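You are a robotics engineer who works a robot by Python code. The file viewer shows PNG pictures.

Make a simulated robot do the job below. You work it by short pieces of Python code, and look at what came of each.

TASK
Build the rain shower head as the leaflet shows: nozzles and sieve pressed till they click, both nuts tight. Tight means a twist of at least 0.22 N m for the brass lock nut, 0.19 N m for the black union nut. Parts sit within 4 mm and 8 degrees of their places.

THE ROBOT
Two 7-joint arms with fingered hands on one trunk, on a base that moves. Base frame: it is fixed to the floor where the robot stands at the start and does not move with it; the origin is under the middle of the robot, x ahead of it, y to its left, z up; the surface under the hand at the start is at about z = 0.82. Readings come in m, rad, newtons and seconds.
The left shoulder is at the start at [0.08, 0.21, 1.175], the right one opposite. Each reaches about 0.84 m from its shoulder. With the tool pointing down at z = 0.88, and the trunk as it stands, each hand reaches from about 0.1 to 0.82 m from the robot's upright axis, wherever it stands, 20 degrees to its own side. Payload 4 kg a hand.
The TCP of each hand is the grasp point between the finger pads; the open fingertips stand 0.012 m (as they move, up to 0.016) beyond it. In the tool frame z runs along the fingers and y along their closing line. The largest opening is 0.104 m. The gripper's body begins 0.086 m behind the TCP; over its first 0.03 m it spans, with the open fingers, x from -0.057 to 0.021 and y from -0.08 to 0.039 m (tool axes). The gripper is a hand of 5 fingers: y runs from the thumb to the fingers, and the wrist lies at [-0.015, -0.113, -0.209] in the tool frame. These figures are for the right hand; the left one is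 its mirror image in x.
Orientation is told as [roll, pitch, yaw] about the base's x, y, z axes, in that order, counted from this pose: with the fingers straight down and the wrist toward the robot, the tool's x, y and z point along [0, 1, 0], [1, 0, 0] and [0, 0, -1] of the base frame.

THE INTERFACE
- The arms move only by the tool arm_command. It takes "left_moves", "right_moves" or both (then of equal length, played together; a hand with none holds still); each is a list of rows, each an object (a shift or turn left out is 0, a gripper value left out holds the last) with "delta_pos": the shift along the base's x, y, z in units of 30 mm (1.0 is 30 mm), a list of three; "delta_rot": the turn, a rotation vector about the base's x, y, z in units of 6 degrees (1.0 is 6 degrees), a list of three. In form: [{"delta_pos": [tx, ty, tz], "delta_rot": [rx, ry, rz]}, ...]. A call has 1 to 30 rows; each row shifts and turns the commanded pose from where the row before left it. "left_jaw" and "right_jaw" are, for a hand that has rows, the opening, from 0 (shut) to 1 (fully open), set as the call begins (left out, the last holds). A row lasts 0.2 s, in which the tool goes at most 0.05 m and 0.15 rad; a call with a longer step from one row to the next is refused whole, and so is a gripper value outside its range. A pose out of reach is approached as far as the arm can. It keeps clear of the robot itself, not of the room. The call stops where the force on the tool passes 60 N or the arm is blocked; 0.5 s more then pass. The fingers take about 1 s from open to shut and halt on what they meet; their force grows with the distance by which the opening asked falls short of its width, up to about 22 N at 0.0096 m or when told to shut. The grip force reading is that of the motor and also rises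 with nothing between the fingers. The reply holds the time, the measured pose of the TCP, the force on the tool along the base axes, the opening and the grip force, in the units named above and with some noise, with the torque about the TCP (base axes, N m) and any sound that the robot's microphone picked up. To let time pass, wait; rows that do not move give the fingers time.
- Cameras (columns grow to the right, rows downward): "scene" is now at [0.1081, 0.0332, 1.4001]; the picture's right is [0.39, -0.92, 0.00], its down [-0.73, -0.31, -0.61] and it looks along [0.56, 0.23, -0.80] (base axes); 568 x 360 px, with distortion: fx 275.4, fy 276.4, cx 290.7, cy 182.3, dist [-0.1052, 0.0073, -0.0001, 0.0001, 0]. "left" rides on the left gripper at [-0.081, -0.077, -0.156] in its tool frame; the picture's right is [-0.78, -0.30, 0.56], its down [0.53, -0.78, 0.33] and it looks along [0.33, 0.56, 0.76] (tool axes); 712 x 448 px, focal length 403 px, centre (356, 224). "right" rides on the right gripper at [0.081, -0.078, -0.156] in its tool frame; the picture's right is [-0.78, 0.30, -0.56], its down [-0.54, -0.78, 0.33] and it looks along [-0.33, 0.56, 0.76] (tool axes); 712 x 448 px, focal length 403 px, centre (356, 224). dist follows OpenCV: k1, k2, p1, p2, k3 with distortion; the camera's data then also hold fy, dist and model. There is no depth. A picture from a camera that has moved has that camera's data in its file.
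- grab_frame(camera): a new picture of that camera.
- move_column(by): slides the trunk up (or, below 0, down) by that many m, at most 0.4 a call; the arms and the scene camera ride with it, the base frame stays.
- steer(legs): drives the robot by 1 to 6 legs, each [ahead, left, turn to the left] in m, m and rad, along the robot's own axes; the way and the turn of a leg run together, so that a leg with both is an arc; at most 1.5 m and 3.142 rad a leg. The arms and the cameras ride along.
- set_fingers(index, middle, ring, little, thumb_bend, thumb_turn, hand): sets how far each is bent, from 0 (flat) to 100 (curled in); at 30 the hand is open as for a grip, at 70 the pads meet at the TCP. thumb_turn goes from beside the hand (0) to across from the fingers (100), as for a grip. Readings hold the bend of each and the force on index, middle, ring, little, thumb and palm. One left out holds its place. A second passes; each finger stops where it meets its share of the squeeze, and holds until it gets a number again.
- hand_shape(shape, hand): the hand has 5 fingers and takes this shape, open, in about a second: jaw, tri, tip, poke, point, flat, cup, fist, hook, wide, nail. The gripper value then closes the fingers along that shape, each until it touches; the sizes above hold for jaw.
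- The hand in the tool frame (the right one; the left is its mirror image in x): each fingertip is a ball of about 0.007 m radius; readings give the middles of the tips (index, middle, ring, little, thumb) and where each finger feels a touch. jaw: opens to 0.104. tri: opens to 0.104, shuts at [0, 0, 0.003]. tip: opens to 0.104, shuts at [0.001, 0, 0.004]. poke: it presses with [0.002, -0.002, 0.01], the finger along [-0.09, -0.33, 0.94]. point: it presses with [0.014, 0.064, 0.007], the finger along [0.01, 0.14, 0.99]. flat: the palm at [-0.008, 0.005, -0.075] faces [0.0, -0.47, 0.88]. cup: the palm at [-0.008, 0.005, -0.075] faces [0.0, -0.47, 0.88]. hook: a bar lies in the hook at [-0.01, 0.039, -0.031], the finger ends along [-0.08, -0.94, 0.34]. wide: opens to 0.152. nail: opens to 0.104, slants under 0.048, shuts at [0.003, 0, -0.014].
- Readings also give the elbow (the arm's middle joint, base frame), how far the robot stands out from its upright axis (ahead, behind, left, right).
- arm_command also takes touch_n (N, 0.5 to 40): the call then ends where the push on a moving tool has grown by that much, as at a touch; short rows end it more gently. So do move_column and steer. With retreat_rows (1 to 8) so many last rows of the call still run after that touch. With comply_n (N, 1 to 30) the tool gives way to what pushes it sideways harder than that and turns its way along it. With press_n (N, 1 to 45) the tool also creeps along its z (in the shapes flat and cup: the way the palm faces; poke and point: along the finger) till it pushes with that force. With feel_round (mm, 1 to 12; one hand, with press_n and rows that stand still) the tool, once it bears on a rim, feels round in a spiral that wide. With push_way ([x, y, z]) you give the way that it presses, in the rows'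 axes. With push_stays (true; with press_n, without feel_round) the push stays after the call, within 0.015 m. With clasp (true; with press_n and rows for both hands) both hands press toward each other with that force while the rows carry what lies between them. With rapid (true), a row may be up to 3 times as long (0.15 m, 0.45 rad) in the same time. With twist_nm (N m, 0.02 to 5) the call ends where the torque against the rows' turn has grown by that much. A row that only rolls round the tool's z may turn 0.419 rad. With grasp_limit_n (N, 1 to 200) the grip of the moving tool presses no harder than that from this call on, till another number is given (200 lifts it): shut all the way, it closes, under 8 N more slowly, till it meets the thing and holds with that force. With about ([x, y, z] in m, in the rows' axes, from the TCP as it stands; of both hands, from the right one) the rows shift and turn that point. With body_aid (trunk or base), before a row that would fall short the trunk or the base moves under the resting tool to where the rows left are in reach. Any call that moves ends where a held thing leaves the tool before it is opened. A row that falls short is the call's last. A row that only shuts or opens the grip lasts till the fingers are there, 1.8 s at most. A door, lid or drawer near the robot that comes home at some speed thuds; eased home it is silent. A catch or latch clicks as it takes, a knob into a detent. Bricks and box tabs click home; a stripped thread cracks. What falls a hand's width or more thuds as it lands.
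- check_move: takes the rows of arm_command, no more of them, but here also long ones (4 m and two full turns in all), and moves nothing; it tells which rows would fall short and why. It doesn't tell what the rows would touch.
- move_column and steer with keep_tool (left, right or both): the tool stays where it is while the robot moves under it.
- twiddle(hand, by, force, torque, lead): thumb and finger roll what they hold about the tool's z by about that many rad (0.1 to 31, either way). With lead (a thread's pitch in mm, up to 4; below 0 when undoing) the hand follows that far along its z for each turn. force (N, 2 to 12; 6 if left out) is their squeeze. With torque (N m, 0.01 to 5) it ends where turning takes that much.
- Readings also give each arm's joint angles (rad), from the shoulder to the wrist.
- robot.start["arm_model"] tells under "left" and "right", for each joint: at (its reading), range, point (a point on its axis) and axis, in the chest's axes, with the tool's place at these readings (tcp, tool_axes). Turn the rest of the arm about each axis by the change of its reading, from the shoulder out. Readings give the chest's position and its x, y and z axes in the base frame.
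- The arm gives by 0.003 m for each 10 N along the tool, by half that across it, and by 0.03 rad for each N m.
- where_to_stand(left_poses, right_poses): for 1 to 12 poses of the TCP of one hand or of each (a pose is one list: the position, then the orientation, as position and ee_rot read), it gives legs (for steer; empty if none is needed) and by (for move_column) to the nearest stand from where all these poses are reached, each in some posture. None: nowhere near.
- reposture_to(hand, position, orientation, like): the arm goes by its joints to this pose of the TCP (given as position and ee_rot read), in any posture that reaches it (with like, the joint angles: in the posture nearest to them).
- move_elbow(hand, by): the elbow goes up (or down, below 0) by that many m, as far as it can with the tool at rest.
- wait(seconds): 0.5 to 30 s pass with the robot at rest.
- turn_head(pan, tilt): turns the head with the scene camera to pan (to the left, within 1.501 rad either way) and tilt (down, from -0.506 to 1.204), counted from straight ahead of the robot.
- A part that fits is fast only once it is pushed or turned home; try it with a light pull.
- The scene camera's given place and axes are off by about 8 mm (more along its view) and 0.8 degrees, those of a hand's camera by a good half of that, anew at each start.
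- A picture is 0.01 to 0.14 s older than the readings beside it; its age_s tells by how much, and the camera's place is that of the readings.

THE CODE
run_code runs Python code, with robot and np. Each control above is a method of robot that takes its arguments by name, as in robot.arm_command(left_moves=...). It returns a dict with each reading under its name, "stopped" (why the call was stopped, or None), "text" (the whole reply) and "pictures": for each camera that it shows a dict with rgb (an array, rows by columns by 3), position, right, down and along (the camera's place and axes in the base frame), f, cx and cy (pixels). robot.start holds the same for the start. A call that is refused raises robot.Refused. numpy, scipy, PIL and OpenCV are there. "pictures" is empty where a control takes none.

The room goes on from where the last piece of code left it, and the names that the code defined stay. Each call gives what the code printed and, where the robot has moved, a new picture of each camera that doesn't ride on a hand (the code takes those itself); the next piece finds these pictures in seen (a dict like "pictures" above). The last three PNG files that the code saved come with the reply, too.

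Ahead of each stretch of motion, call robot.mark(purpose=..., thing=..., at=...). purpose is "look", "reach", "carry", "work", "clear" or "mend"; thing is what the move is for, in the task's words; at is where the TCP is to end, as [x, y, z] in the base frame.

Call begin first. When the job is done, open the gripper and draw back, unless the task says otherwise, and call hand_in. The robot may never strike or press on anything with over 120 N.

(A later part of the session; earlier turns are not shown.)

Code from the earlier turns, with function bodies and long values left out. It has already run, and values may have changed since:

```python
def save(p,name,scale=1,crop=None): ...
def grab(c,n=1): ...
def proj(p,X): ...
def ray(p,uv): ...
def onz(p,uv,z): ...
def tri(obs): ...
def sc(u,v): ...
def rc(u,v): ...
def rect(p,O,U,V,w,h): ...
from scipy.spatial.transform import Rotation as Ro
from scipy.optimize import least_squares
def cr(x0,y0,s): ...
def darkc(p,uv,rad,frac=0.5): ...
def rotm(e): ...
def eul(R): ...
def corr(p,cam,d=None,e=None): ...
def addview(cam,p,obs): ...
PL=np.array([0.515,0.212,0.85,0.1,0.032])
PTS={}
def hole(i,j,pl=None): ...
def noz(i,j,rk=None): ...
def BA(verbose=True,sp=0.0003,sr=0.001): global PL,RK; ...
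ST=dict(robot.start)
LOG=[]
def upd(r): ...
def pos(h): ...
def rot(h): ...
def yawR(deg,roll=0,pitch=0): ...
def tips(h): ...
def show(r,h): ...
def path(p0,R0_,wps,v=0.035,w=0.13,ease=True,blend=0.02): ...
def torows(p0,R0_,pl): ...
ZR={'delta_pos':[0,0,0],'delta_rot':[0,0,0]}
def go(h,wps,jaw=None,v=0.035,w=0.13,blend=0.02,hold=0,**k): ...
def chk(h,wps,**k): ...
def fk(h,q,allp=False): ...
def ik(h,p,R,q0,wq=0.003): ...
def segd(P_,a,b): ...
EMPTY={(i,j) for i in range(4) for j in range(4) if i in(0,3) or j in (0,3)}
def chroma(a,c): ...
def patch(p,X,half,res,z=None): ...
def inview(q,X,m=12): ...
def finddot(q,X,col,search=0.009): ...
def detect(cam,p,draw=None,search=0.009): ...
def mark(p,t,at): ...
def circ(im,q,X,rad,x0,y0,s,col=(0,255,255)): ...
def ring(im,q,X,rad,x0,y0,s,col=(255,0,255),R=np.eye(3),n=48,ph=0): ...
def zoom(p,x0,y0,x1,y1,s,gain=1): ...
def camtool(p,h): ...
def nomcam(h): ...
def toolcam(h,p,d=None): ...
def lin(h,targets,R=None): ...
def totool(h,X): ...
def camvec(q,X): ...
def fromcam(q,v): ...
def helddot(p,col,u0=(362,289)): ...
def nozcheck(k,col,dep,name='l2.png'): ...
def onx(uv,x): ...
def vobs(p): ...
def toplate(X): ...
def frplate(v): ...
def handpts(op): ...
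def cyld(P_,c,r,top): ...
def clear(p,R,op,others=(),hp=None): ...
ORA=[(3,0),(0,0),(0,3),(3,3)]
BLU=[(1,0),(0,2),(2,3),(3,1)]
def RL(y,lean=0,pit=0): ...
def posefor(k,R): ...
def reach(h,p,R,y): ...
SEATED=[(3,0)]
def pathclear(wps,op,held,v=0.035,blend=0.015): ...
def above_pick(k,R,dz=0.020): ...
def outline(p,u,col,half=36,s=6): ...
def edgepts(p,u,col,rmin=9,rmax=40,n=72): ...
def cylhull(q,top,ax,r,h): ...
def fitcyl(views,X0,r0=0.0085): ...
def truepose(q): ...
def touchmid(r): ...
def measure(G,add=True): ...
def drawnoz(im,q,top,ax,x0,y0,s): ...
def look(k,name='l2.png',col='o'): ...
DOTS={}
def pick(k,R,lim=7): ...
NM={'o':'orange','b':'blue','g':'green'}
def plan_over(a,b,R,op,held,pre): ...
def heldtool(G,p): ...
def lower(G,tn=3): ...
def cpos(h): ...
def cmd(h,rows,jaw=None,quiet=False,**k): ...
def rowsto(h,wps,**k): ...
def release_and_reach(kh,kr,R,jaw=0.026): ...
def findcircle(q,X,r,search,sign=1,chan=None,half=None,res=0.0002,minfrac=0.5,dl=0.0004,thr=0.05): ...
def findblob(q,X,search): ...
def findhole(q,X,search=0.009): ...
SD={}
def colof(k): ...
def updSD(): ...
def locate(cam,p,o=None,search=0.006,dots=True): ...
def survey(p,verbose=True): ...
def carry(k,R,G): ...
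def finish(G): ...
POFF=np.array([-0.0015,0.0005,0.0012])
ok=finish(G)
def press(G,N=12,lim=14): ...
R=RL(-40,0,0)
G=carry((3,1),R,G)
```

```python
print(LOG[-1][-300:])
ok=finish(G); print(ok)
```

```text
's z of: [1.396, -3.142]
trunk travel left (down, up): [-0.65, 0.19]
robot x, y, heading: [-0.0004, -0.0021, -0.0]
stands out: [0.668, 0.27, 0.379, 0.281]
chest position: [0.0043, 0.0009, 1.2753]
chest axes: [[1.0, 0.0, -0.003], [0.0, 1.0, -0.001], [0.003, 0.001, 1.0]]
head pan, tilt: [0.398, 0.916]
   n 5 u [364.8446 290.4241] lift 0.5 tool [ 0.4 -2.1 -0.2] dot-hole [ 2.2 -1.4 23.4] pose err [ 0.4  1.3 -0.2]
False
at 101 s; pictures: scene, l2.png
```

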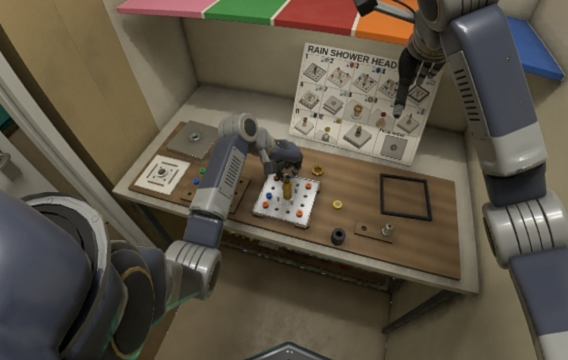

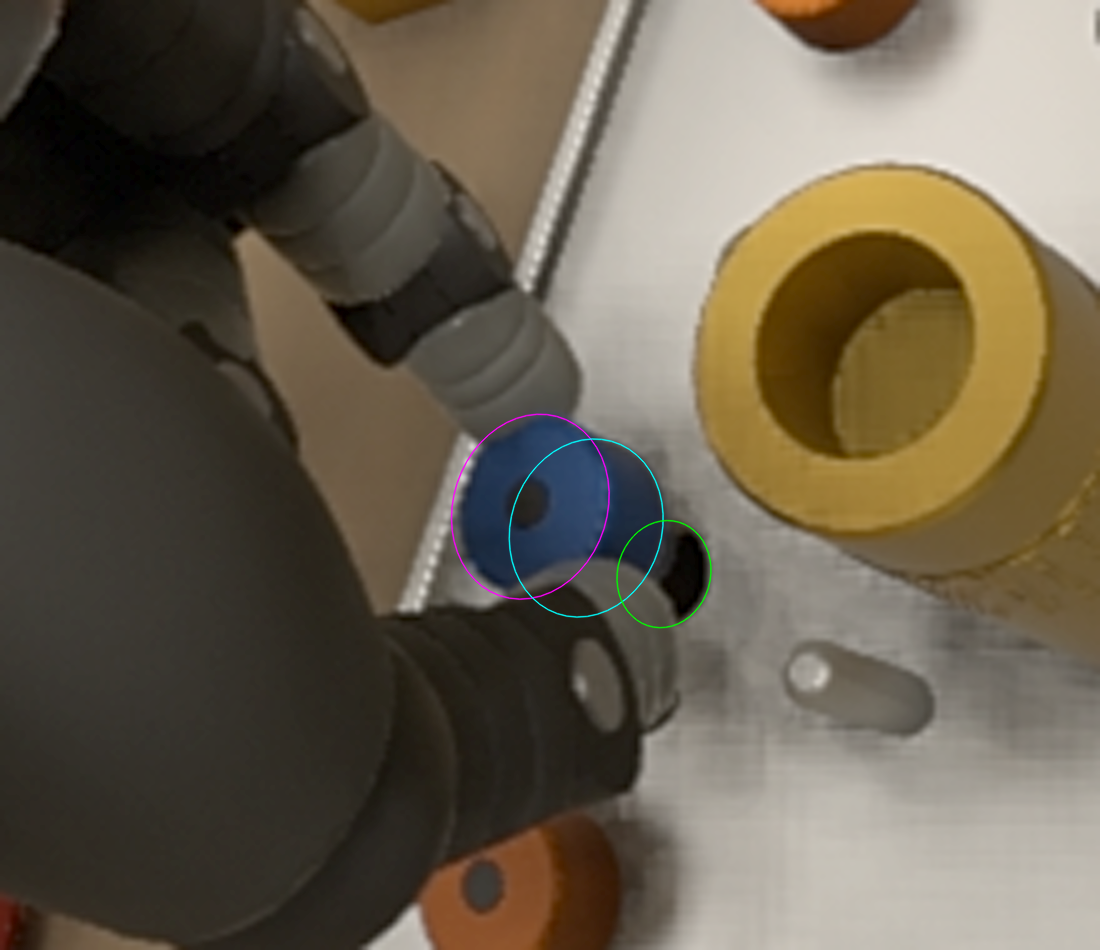

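```python
def lower(G,tn=3):
    k=G['k']; mark('work',NM[G['col']]+' nozzle',hole(*k)+[0,0,0.011])
    for it in range(3):
        d=G['d']; e=np.hypot(d[0],d[1])
        if e<(0.0013 if it==0 else 0.0017): break
        g=0.75 if e>0.002 else 0.9
        p=pos('left'); cmd('left',lin('left',[(p-np.array([g*d[0],g*d[1],max(0,(d[2]-0.0216)*0.8)]),0.003)]),quiet=True); measure(G,False)
    d=G['d']
    if np.hypot(d[0],d[1])>0.002: return None
    p=pos('left'); t=p-np.array([0.9*d[0],0.9*d[1],0]); seat=t-[0,0,d[2]-0.0103]; G['seat']=seat
    r=cmd('left',lin('left',[(t-[0,0,0.0008],0.003),(seat-[0,0,0.001],0.0018)]),touch_n=tn,quiet=True)
    print('   from seat',np.round((pos('left')-seat)*1e3,1),bool(r['stopped']),r['left_finger forces']); measure(G,False); return r
ok=finish(G); print(ok)
```

```text
n 5 u [364.2447 290.1738] lift 0.6 tool [ 0.6 -1.9 -0.3] dot-hole [ 1.5 -0.3 21.4] pose err [-0.4  1.  -0. ]
   from seat [0.5 0.6 7.2] True [4.5, 0.0, 0.0, 0.0, 4.5, 0.1]
   n 5 u [361.4391 290.3307] lift 0.9 tool [ 1.8 -1.4 -0.5] dot-hole [ 2.6  0.8 17.4] pose err [ 0.3  0.6 -0.4]
False
at 103 s; pictures: scene, l2.png
```

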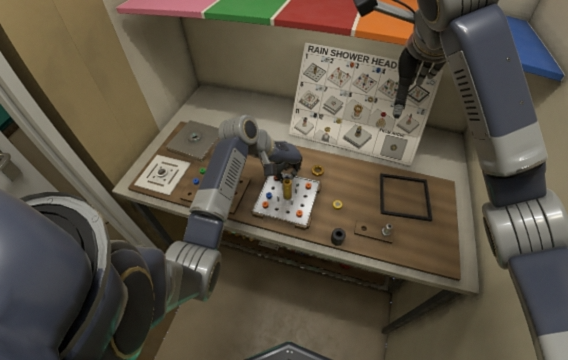

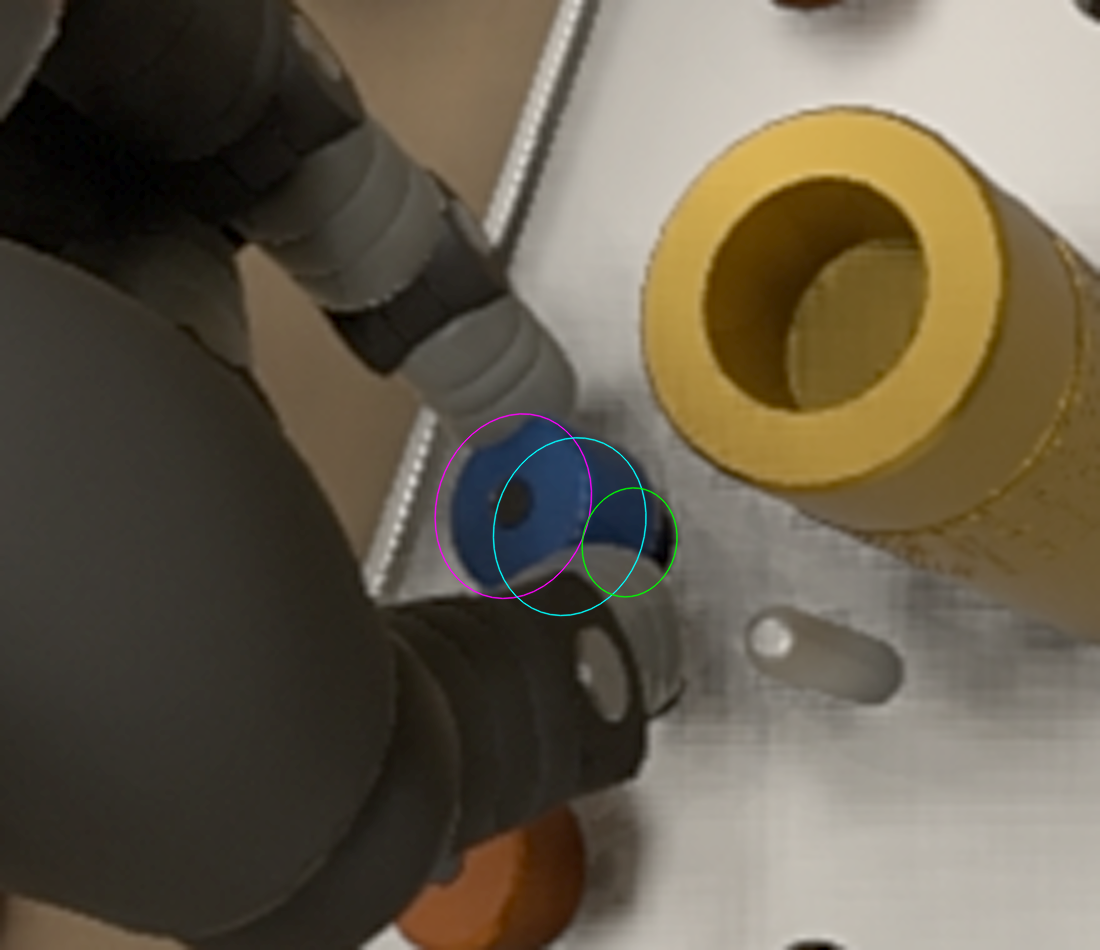

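```python
def straighten(G):
    d=G['d']; p=pos('left'); r=cmd('left',lin('left',[(p-np.array([0.8*d[0],0.8*d[1],0.0003]),0.0015)]),quiet=True); print('   straightened',r['left_wrist_force']); measure(G,False)
straighten(G)
if G['d'][2]<0.0182 and np.hypot(*G['d'][:2])<0.0018: r=press(G)
```

```text
straightened [1.5, -0.6, 0.0]
   n 5 u [361.4803 289.4613] lift 1.0 tool [ 1.6 -1.1 -0.7] dot-hole [ 0.6 -0.8 17.6] pose err [1.  0.2 0.3]
   pressed [0.5616, 0.2351, 0.8582] [0.9, -1.2, 8.6] None [20.8, 0.0, 0.0, 0.0, 12.9, 0.0] HEARD None
   n 5 u [358.4495 289.7213] lift 1.3 tool [ 2.9 -0.6 -0.9] dot-hole [ 0.7 -0.5 11.7] pose err [ 0.1  1.1 -0.7]
at 105 s; pictures: scene, l2.png
```

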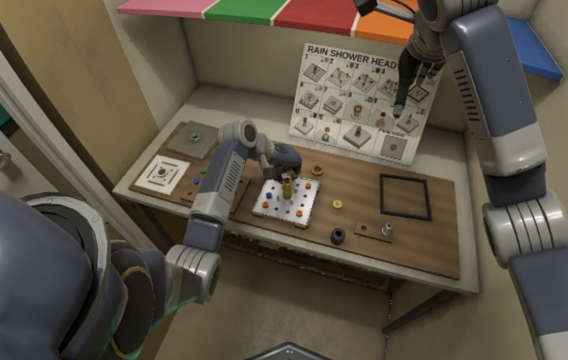

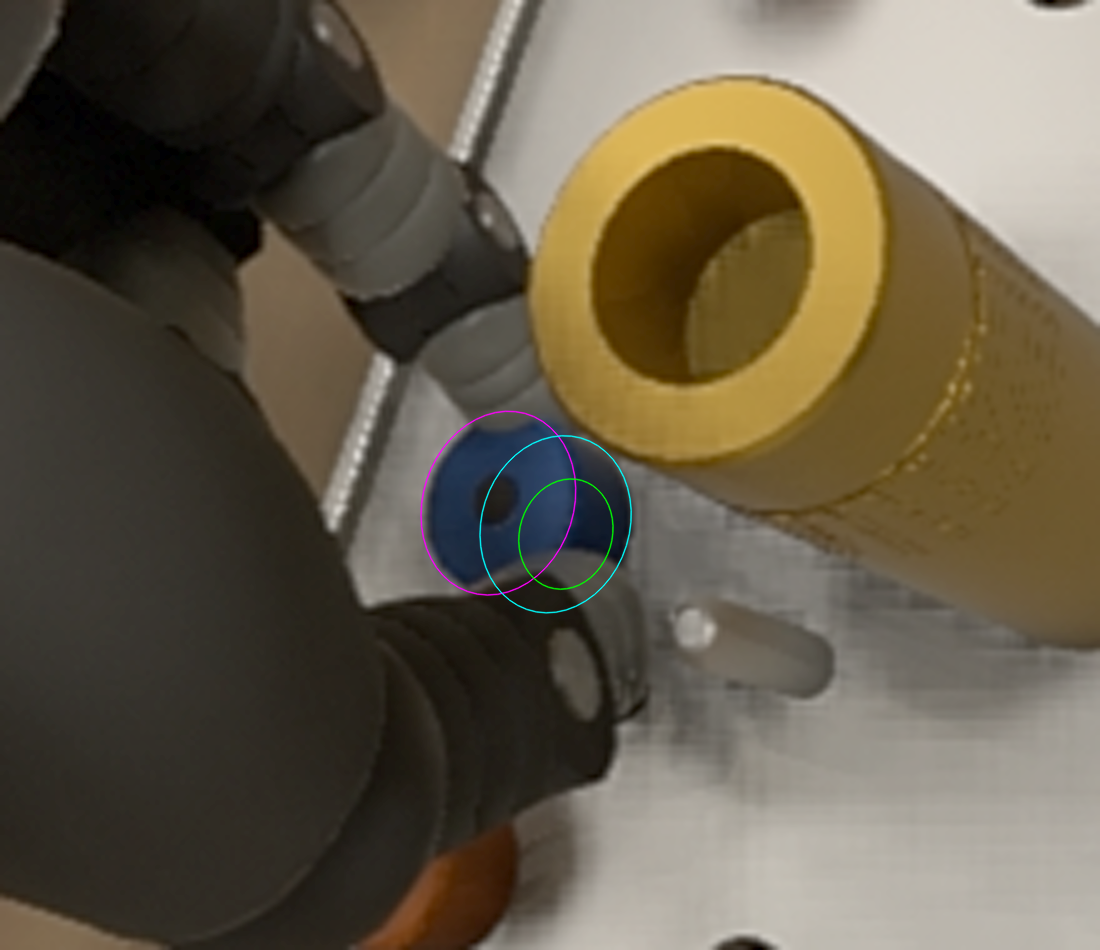

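```python
r=cmd('left',[ZR]*4,press_n=15,push_way=[0,0,-1]); print(r['left_fingertips']); measure(G,False);
```

```text
clock=106.4 | position=[0.5624, 0.2369, 0.8574] | ee_rot=[0.007, -0.005, -0.698] | wrist_force=[0.4, 0.5, 15.5] | torque=[-0.1, 0.01, -0.03] | grip_width=0.0117 | gripper_force=14.3 | finger forces=[25.1, 0.0, 0.0, 0.0, 15.5, 0.1]
   extra: {'left_mean force': [0.2, -0.96, 14.4], 'left_touch': [[-0.0046, 0.0083, 0.0076], None, None, None, [-0.0005, -0.0112, 0.0028]], 'right_mean force': [-0.05, 0.24, 0.12], "left joints allow a turn about the tool's z of": [1.396, -3.142]}
[[-0.0034, 0.0092, 0.0037], [0.0076, -0.0016, -0.0583], [0.0246, -0.0043, -0.0654], [0.0366, -0.0072, -0.0706], [0.0004, -0.0156, 0.0022]]
   n 5 u [360.7077 288.6789] lift 1.3 tool [ 1.7 -0.7 -0.9] dot-hole [ 0.8 -0.6 11.7] pose err [0.2 0.  0.1]
at 106 s; pictures: scene, l2.png
```

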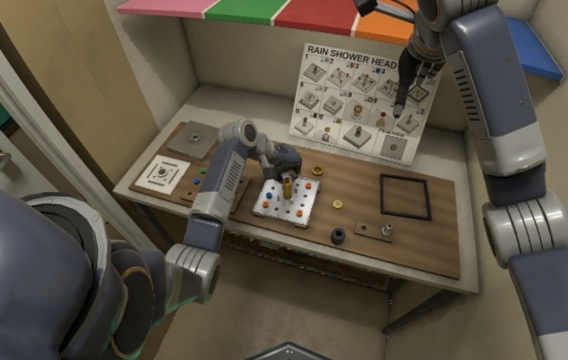

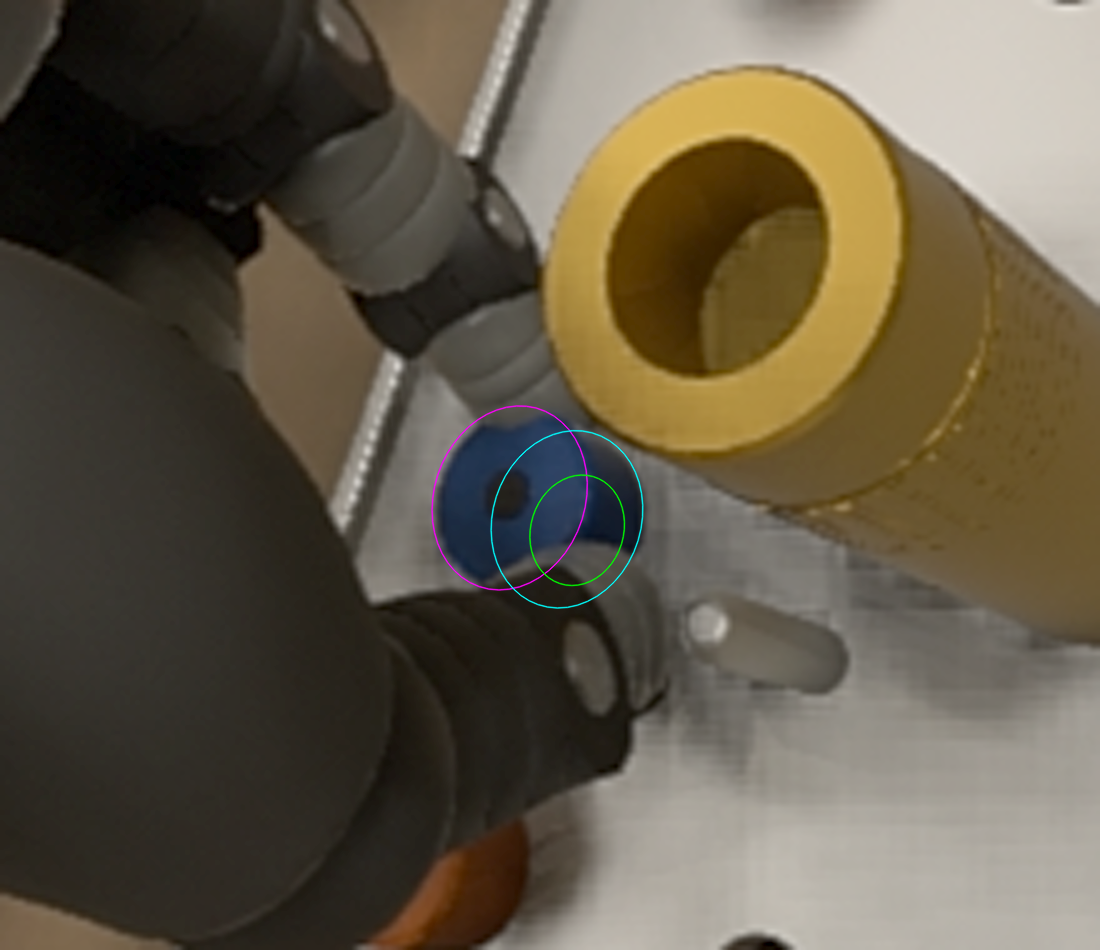

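```python
def toppress(k,col,N=13):
    mark('work',NM[col]+' nozzle',hole(*k)+[0,0,0.021])
    p=pos('left'); F=np.array(ST['left_wrist_force']); sag=max(F[2],0)*0.0005
    mk=lambda v:{'delta_pos':[float(x) for x in np.array(v)/0.03],'delta_rot':[0,0,0]}
    rad=np.append(p[:2]-np.array([0.08,0.21]),0); rad/=np.linalg.norm(rad)
    r=cmd('left',[mk(rad*0.00011*F[2]+[0,0,0.6*sag]),mk([0,0,0.4*sag+0.002]),mk([0,0,0.007]),mk([0,0,0.008])],jaw=0.024,quiet=True); print(r['left_position'])
    pic=grab('left',3); q,n,e=locate('left',pic); tp,tR=truepose(q); f=finddot(q,hole(*k)+[0,0,0.0112],col,0.005); print('dot',f and np.round((f[1]-hole(*k))*1e3,1))
    d=hole(*k)+[0,0,0.0115+0.007+0.002]-(tp+tR@np.array([-0.0005,0.0015,0.004])); print('move',np.round(d*1e3,1))
    r=cmd('left',[mk([d[0]*0.9,d[1]*0.9,max(d[2],-0.003)]),ZR],jaw=0,grasp_limit_n=12,quiet=True); print(r['left_position'],r['left_fingertips'][0],r['left_fingertips'][4],r['left_finger forces'])
    look(k,'l3.png',col)
mark('work','blue nozzle',hole(3,1)+[0,0,0.021])
toppress((3,1),'b')
```

```text
[0.5611, 0.2374, 0.8746]
dot [ 1.3  0.1 11.2]
move [-1.   3.6 -3.7]
[0.5608, 0.2395, 0.8707] [-0.0012, 0.0074, 0.0046] [0.0, -0.0128, 0.0032] [0.0, 0.0, 0.1, 0.1, 0.0, 0.0]
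5 [373.9664 285.0615] [array([ 3.6, -0.8, 10.3]), array([ 1.8, -0.9, 13. ]), array([-0.1, -1. , 16. ]), array([-2.1, -1.1, 19. ])]
at 109 s; pictures: scene, l3.png
```

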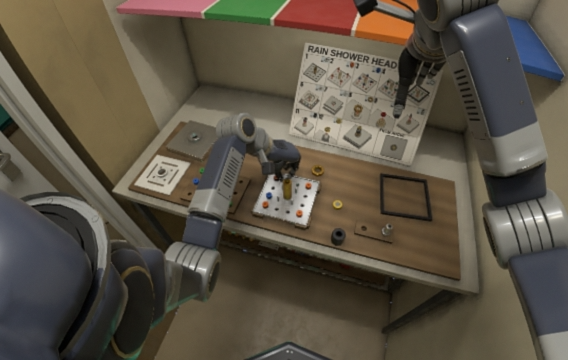

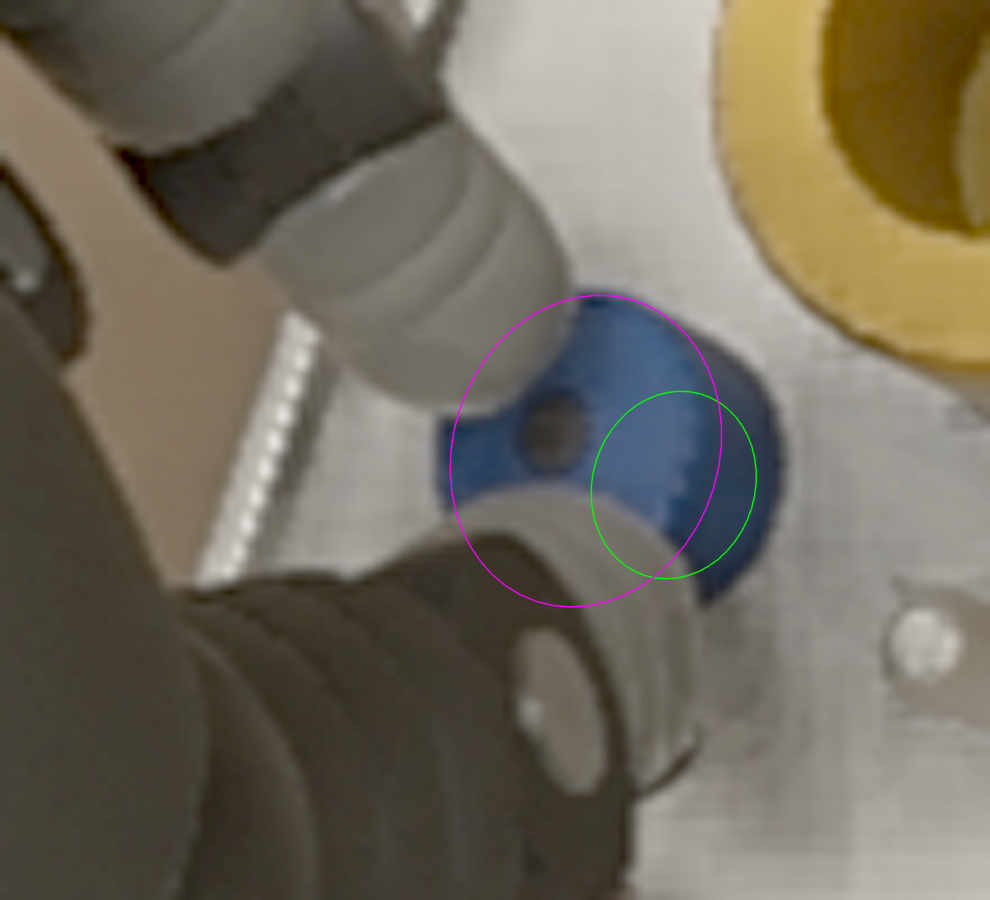

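```python
mk=lambda v:{'delta_pos':[float(x) for x in np.array(v)/0.03],'delta_rot':[0,0,0]}
sh=rot('left')@np.array([0,-0.002,0])
r=cmd('left',[mk(sh+[0,0,-0.001])]+[mk([0,0,-0.0018])]*4,touch_n=3); print(r['left_fingertips'])
r=cmd('left',[mk([-0.0004,0,0])]*3+[ZR]*3,press_n=13,push_way=[0,0,-1]); print(r['left_fingertips'])
look((3,1),'l3.png','b');
```

```text
clock=109.7 | position=[0.5596, 0.2404, 0.8706] | ee_rot=[0.002, 0.005, -0.698] | wrist_force=[0.8, -0.5, 0.4] | torque=[0.02, 0.0, 0.01] | grip_width=0.0 | gripper_force=11.1 | finger forces=[0.1, 0.0, 0.0, 0.1, 0.0, 0.0]
   STOP: stopped in row 3 (left hand): the force on the tool changed by as much as was asked; the commanded pose now lies on the row's line, as far along as the tool got
   extra: {"left joints allow a turn about the tool's z of": [1.396, -3.142], 'stopped in row 3 (left hand)': "the force on the tool changed by as much as was asked; the commanded pose now lies on the row's line, as far along as the tool got"}
[[-0.0036, 0.0008, 0.0037], [0.008, -0.0042, -0.0518], [0.025, -0.0081, -0.0595], [0.035, -0.0081, -0.0655], [0.0018, -0.0071, 0.0033]]
clock=111.6 | position=[0.5596, 0.2415, 0.868] | ee_rot=[0.008, -0.007, -0.693] | wrist_force=[1.5, 1.3, 13.3] | torque=[-0.07, -0.02, -0.02] | grip_width=0.0 | gripper_force=10.3 | finger forces=[21.2, 0.0, 0.0, 0.0, 0.0, 0.0]
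   extra: {'left_mean force': [0.44, 0.08, 13.19], 'left_touch': [[-0.0038, 0.0029, 0.0078], None, None, None, None], 'right_mean force': [-0.19, -0.24, -0.16], "left joints allow a turn about the tool's z of": [1.396, -3.142], 'heard': 'snap'}
[[-0.0028, 0.0025, 0.0039], [0.0082, -0.004, -0.0543], [0.0244, -0.0058, -0.0603], [0.0376, -0.0077, -0.067], [0.0025, -0.007, 0.0032]]
code23:26: RuntimeWarning: divide by zero encountered in divide
  w=np.clip((bg-g[mm])/(bg-lo)*2-0.5,0,1); u=np.array([(w*xx[mm]).sum(),(w*yy[mm]).sum()])/w.sum()
code23:26: RuntimeWarning: invalid value encountered in divide
  w=np.clip((bg-g[mm])/(bg-lo)*2-0.5,0,1); u=np.array([(w*xx[mm]).sum(),(w*yy[mm]).sum()])/w.sum()
numpy/_core/fromnumeric.py:3860: RuntimeWarning: Mean of empty slice.
  return _methods._mean(a, axis=axis, dtype=dtype,
numpy/_core/_methods.py:144: RuntimeWarning: invalid value encountered in scalar divide
  ret = ret.dtype.type(ret / rcount)
Traceback (most recent call last):
  File "code60", line 6, in <module>
    look((3,1),'l3.png','b');
    ~~~~^^^^^^^^^^^^^^^^^^^^
  File "code41", line 8, in look
    u=helddot(p,col,(364,285)); print(n,u,[np.round((onz(q,u,H[2]+hh)-H)*1e3,1) for hh in [0.0103,0.013,0.016,0.019]]); return p
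  File "code23", line 25, in helddot
    d=np.hypot(xx-u[0],yy-u[1]); mm=d<7; bg=np.median(g[(d>7.5)&(d<10)]); lo=np.percentile(g[d<2.5],50)
                                                                             ~~~~~~~~~~~~~^^^^^^^^^^^^^
IndexError: index -1 is out of bounds for axis 0 with size 0
at 112 s; pictures: scene, l3.png
```

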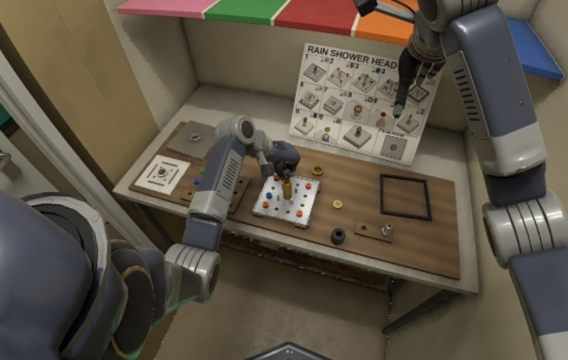

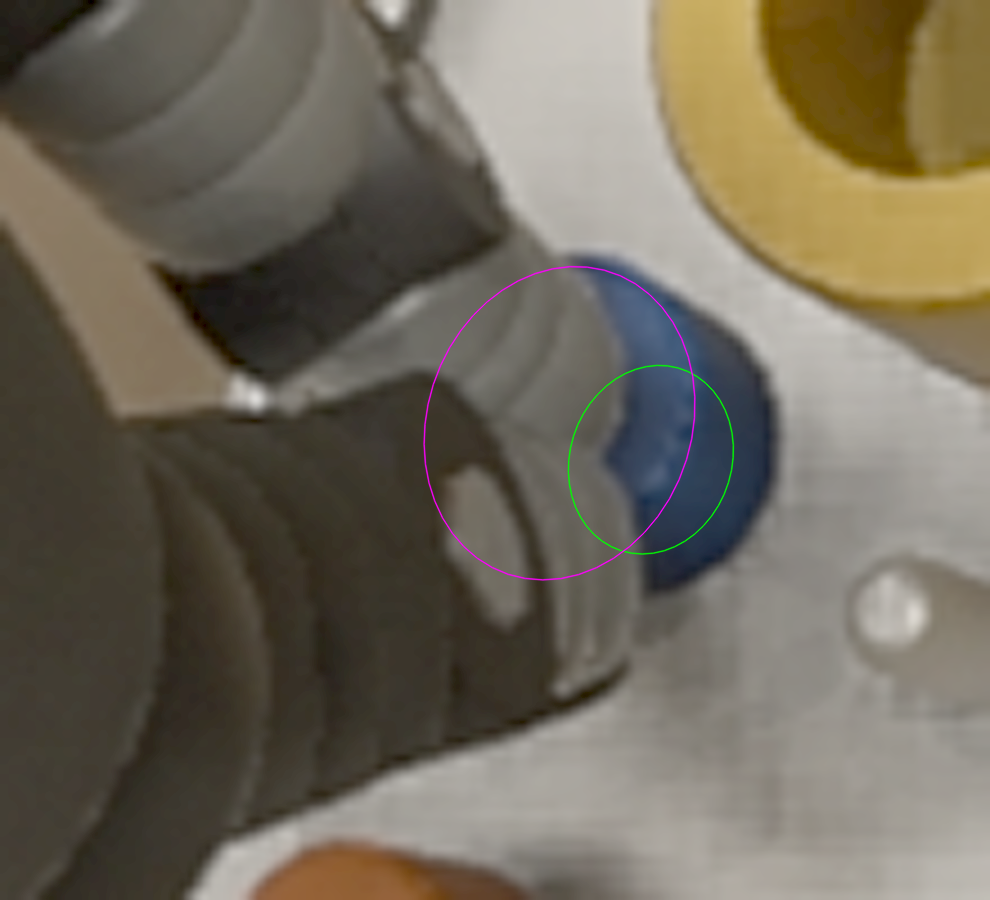

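```python
R=RL(-35,15,0)
release_and_reach((3,1),(0,2),R,jaw=None); updSD()
G=pick((0,2),R)
```

```text
released [0.5603, 0.2413, 0.8877] 0.0 None None cmd-meas [0.1 0.1 0.9]
   seated (3, 0) [ 1.8  0.7 10.3] n 5
   seated (3, 3) [ 1.3 -0.8 10.3] n 5
   seated (0, 3) [ 0.7 -1.3 10.3] n 5
   seated (1, 0) [-0.5  1.  10.3] n 5
   seated (3, 1) [ 1.1 -0.2 10.3] n 5
path zt 0.89 clearance [26.6 17.7 19.  13.8]
above [0.425, 0.3979, 0.8729] None cmd-meas [-0.1 -0.8  1.4]
pick n 5 dot [-0.1 -0.  -0. ] move [ -0.   -0.3 -19.1] pose err [-0.2 -0.8  0.3]
   down [-1.4 -1.2  1.8] True None
   off [ 0.4  0.6 -0.8]
clock=118.9 | position=[0.4236, 0.3968, 0.8558] | ee_rot=[0.264, 0.006, -0.613] | wrist_force=[0.6, 0.3, 0.0] | torque=[-0.03, -0.02, -0.01] | grip_width=0.0169 | gripper_force=3.2 | finger forces=[2.2, 0.0, 0.1, 0.0, 2.3, 0.0]
   extra: {'left_touch': [[-0.0005, 0.0067, 0.0035], None, None, None, [0.0001, -0.01, 0.003]], "left joints allow a turn about the tool's z of": [3.142, -4.538]}
   tips [-0.0013, 0.0114, 0.0039] [0.0003, -0.0151, 0.0021]
   in rack [-0.5 -0.   0. ] tool [ 0.5 -1.2  1. ] [365.307  289.2928]
at 119 s; pictures: scene, l.png, l3.png
```

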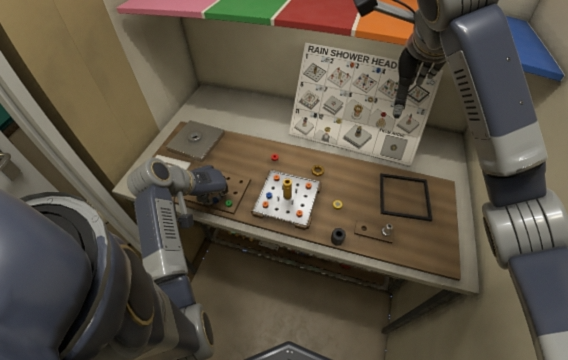

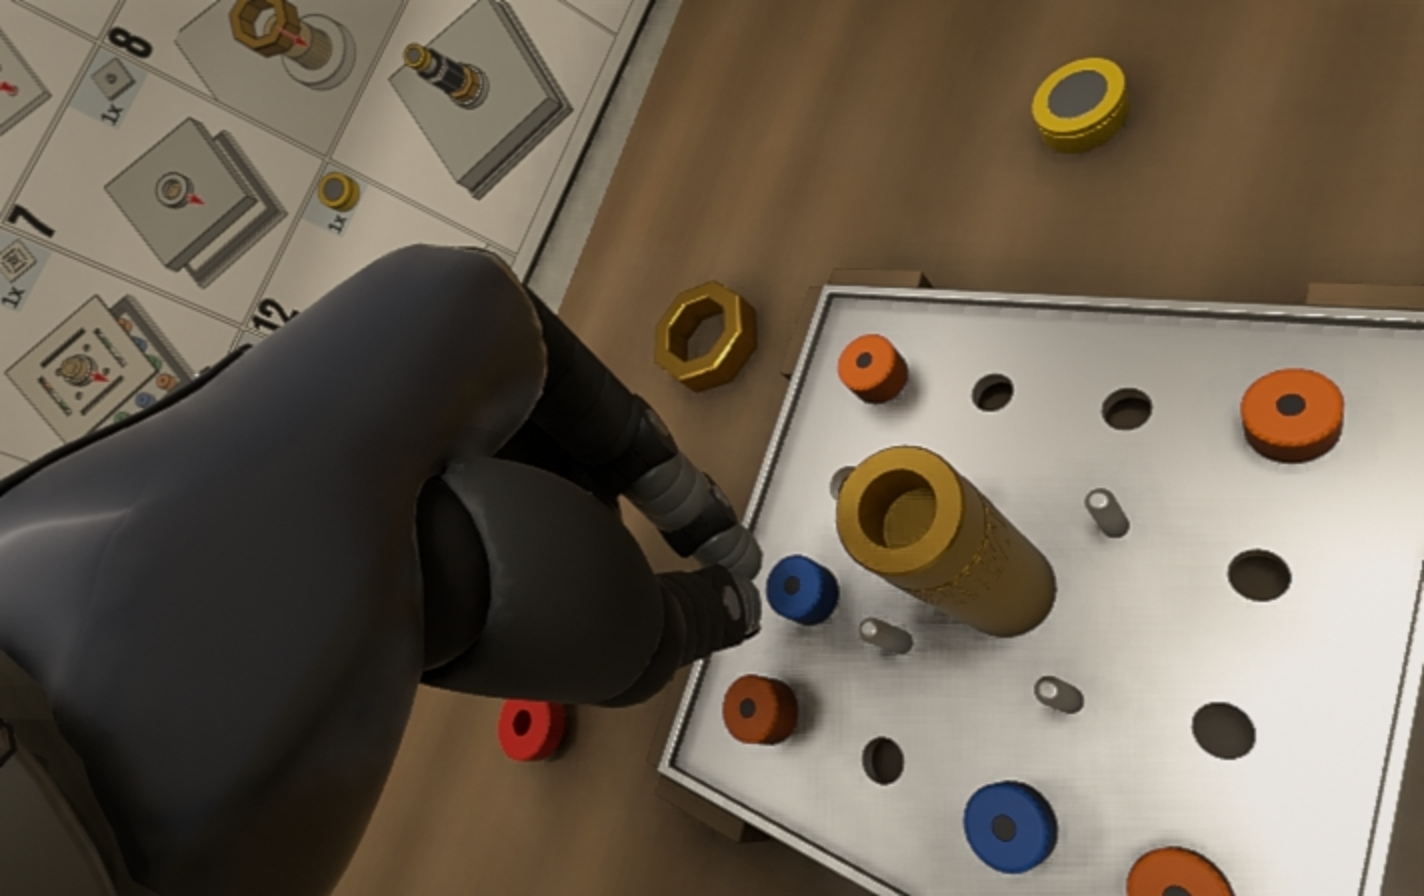

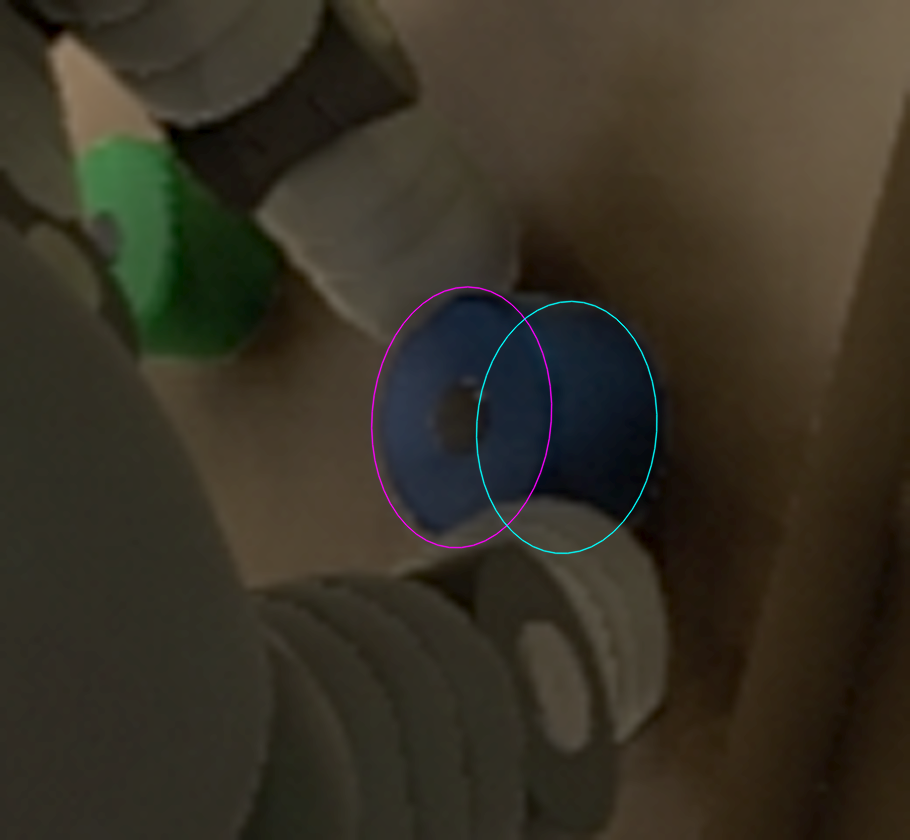

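```python
POFF=np.array([-0.0007,0.0003,0.0012])
G=carry((2,3),R,G); save(G['pic'],'l.png',2); print(ST.get('left_finger forces'),ST['left_wrist_force'])
```

```text
path zt 0.95 clearance [13.6 13.5 10.9 14.3]
   carried [0.5385, 0.1695, 0.8716] [0.7, -0.3, -0.8] None [2.3, 0.0, 0.1, 0.0, 2.3, 0.1] tips [-0.0012, 0.013, 0.0039] [0.0003, -0.0151, 0.0021] cmd-meas [-0.4  1.3  0.4]
   n 3 u [364.7539 288.5438] lift 0.4 tool [ 0.5 -0.9  0.6] dot-hole [ 1.3 -1.  24.5] pose err [0.8 0.7 0.1]
[2.3, 0.0, 0.1, 0.0, 2.3, 0.1] [0.7, -0.3, -0.8]
at 122 s; pictures: scene, l2.png, l.png
```

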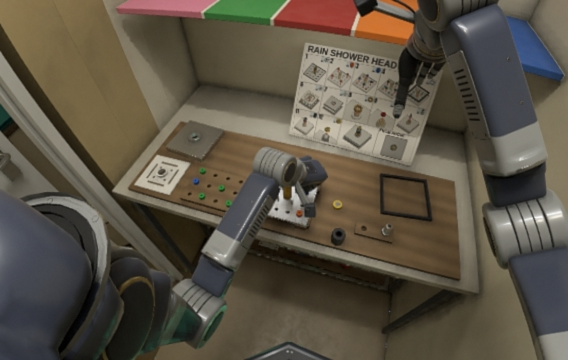

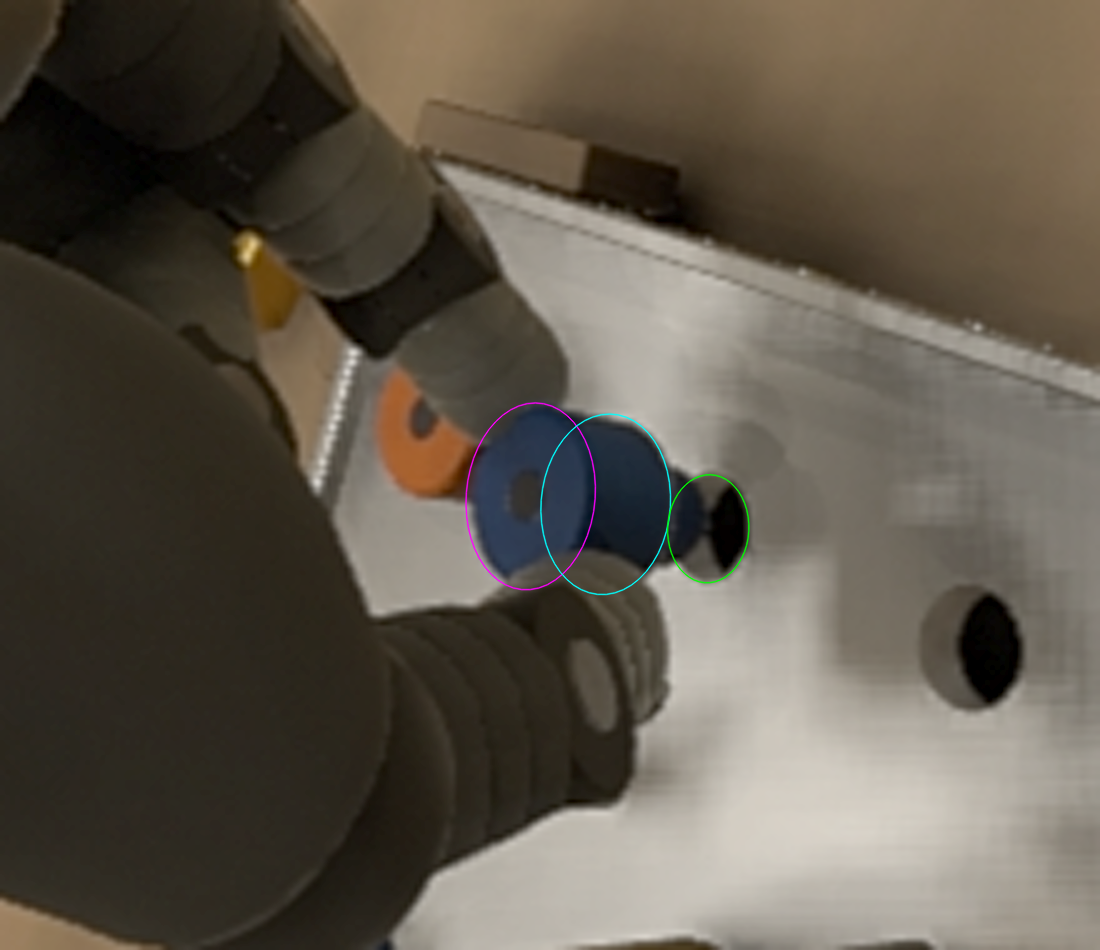

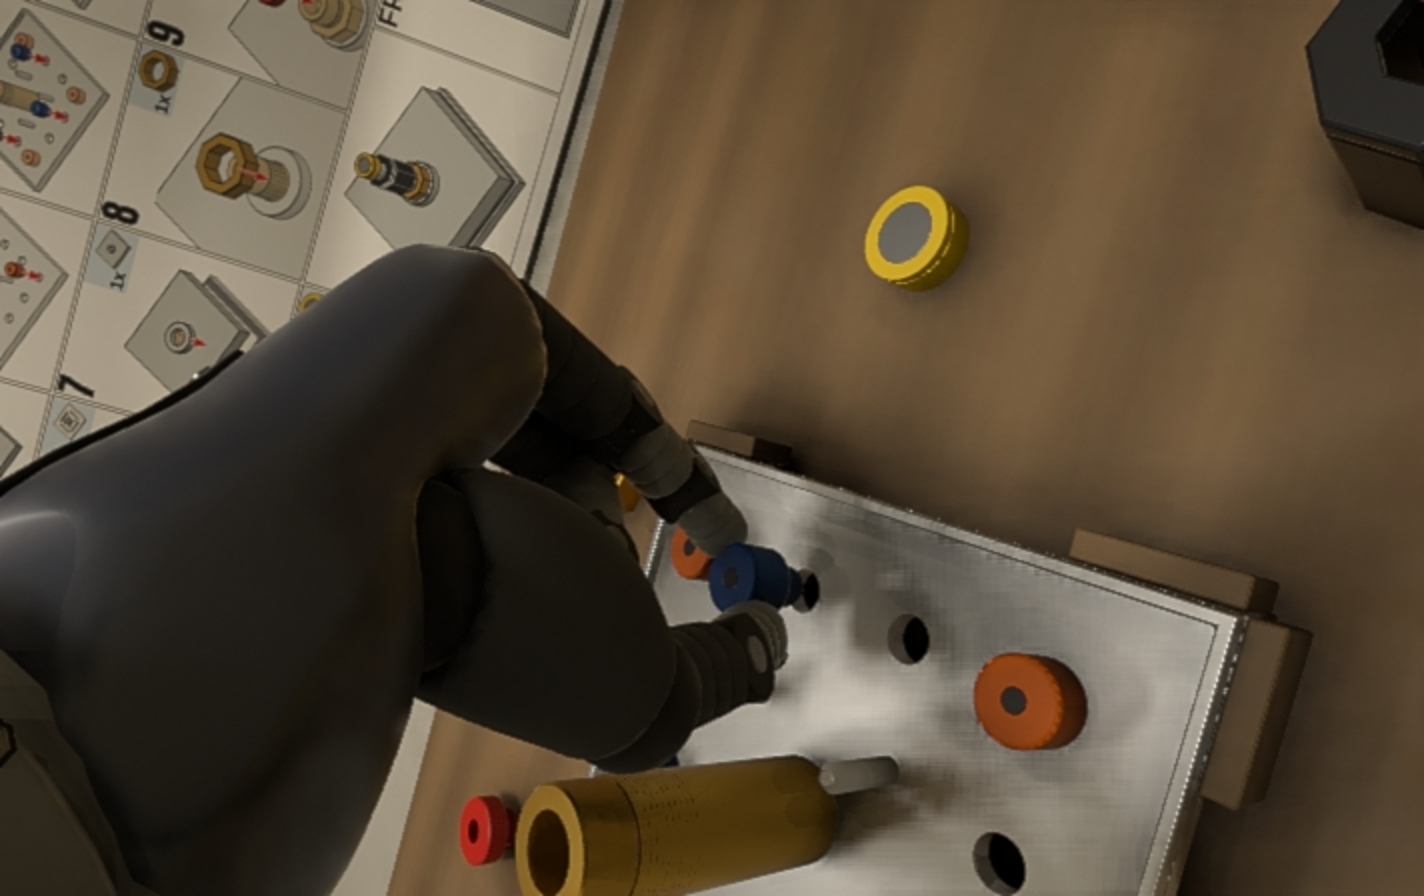

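```python
def finish(G):
    r=lower(G)
    if r is None: return False
    if G['d'][2]<0.0185 and np.hypot(*G['d'][:2])>=0.0018: straighten(G)
    if G['d'][2]<0.0185 and np.hypot(*G['d'][:2])<0.002:
        r=press(G); return r.get('heard')=='snap' and G['d'][2]<0.0122
    return False
ok=finish(G); print(ok)
```

```text
n 3 u [365.4055 289.3698] lift 0.2 tool [ 0.4 -1.3  0.8] dot-hole [ 0.3  0.9 23.2] pose err [ 2.3  0.8 -1.3]
   from seat [-1.   0.8  6.2] True [5.3, 0.0, 0.1, 0.1, 4.7, 0.0]
   n 4 u [365.29   288.2038] lift 0.4 tool [ 0.1 -0.9  0.5] dot-hole [-0.7 -0.6 17.2] pose err [ 2.5 -0.1 -0.8]
   pressed [0.5358, 0.1709, 0.8584] [0.9, -0.4, 10.0] None [18.0, 0.0, 0.1, 0.0, 12.9, 0.0] HEARD None
   n 4 u [361.7999 288.1236] lift 0.9 tool [ 1.7 -0.1  0.4] dot-hole [ 1.   0.  11.3] pose err [ 1.8 -0.1 -0.4]
False
at 126 s; pictures: scene, l2.png
```

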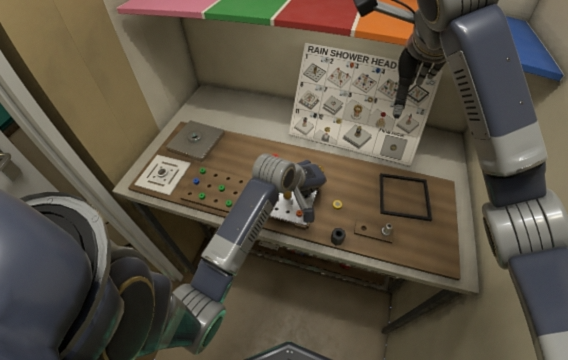

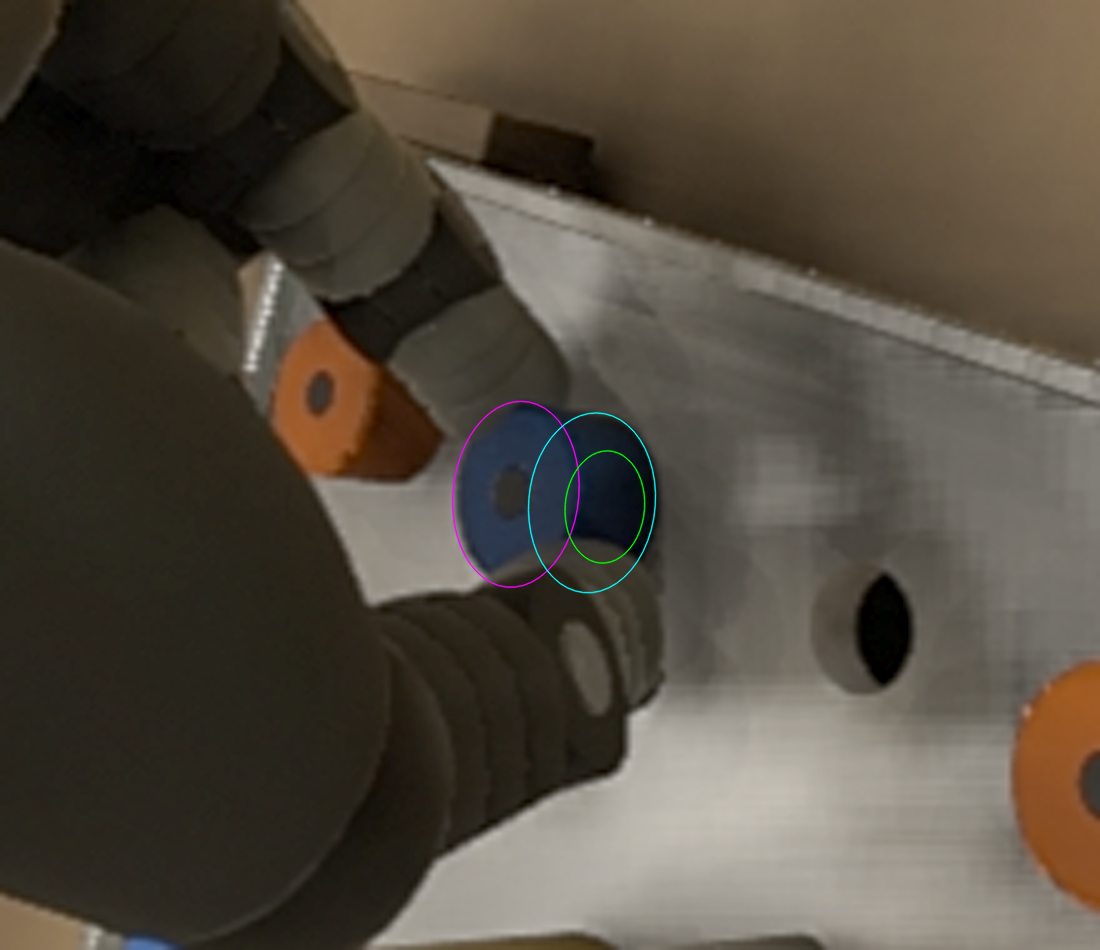

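```python
def toppress(k,col,N=13):
    mark('work',NM[col]+' nozzle',hole(*k)+[0,0,0.021])
    p=pos('left'); F=np.array(ST['left_wrist_force']); sag=max(F[2],0)*0.0005
    rad=np.append(p[:2]-np.array([0.08,0.21]),0); rad/=np.linalg.norm(rad)
    r=cmd('left',[mk(rad*0.00011*F[2]+[0,0,0.6*sag]),mk([0,0,0.4*sag+0.002]),mk([0,0,0.007]),mk([0,0,0.006])],jaw=0.023,quiet=True); print(r['left_position'])
    pic=grab('left',3); q,n,e=locate('left',pic); tp,tR=truepose(q); f=finddot(q,hole(*k)+[0,0,0.0112],col,0.005); print('dot',f and np.round((f[1]-hole(*k))*1e3,1))
    d=hole(*k)+[0,0,0.0118+0.007+0.002]-(tp+tR@np.array([-0.0025,0.001,0.004])); print('move',np.round(d*1e3,1)); assert np.abs(d).max()<0.009
    r=cmd('left',[mk([d[0]*0.45,d[1]*0.45,max(d[2],0)]),mk([d[0]*0.45,d[1]*0.45,0]),mk([0,0,min(d[2],0)]),ZR],jaw=0,grasp_limit_n=12,quiet=True); print(r['left_position'],r['left_fingertips'][0],r['left_fingertips'][4],r['left_finger forces'])
    r=cmd('left',[mk([0,0,-0.0018])]*4,touch_n=3,quiet=True)
    r=cmd('left',[mk(-rad*0.0004)]*3+[ZR]*3,press_n=N,push_way=[0,0,-1],quiet=True); print('top press',r['left_position'],r['left_wrist_force'],r.get('left_touch'),'HEARD',r.get('heard'))
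    pic=grab('left',2); save(zoom(pic,260,190,480,380,5,1.5),'l2.png'); return r.get('heard')=='snap'
ok=toppress((2,3),'b')
```

```text
[0.5346, 0.1713, 0.8717]
dot [ 1.1  0.7 11.2]
move [1.5 2.8 1.1]
[0.5355, 0.173, 0.8722] [-0.0019, 0.0037, 0.0034] [-0.0003, -0.007, 0.0021] [0.0, 0.0, 0.0, 0.0, 0.0, 0.0]
top press [0.5365, 0.1722, 0.8694] [-1.3, -1.2, 12.8] [[-0.0038, 0.0039, 0.0099], None, None, None, None] HEARD None
at 132 s; pictures: scene, l2.png
```

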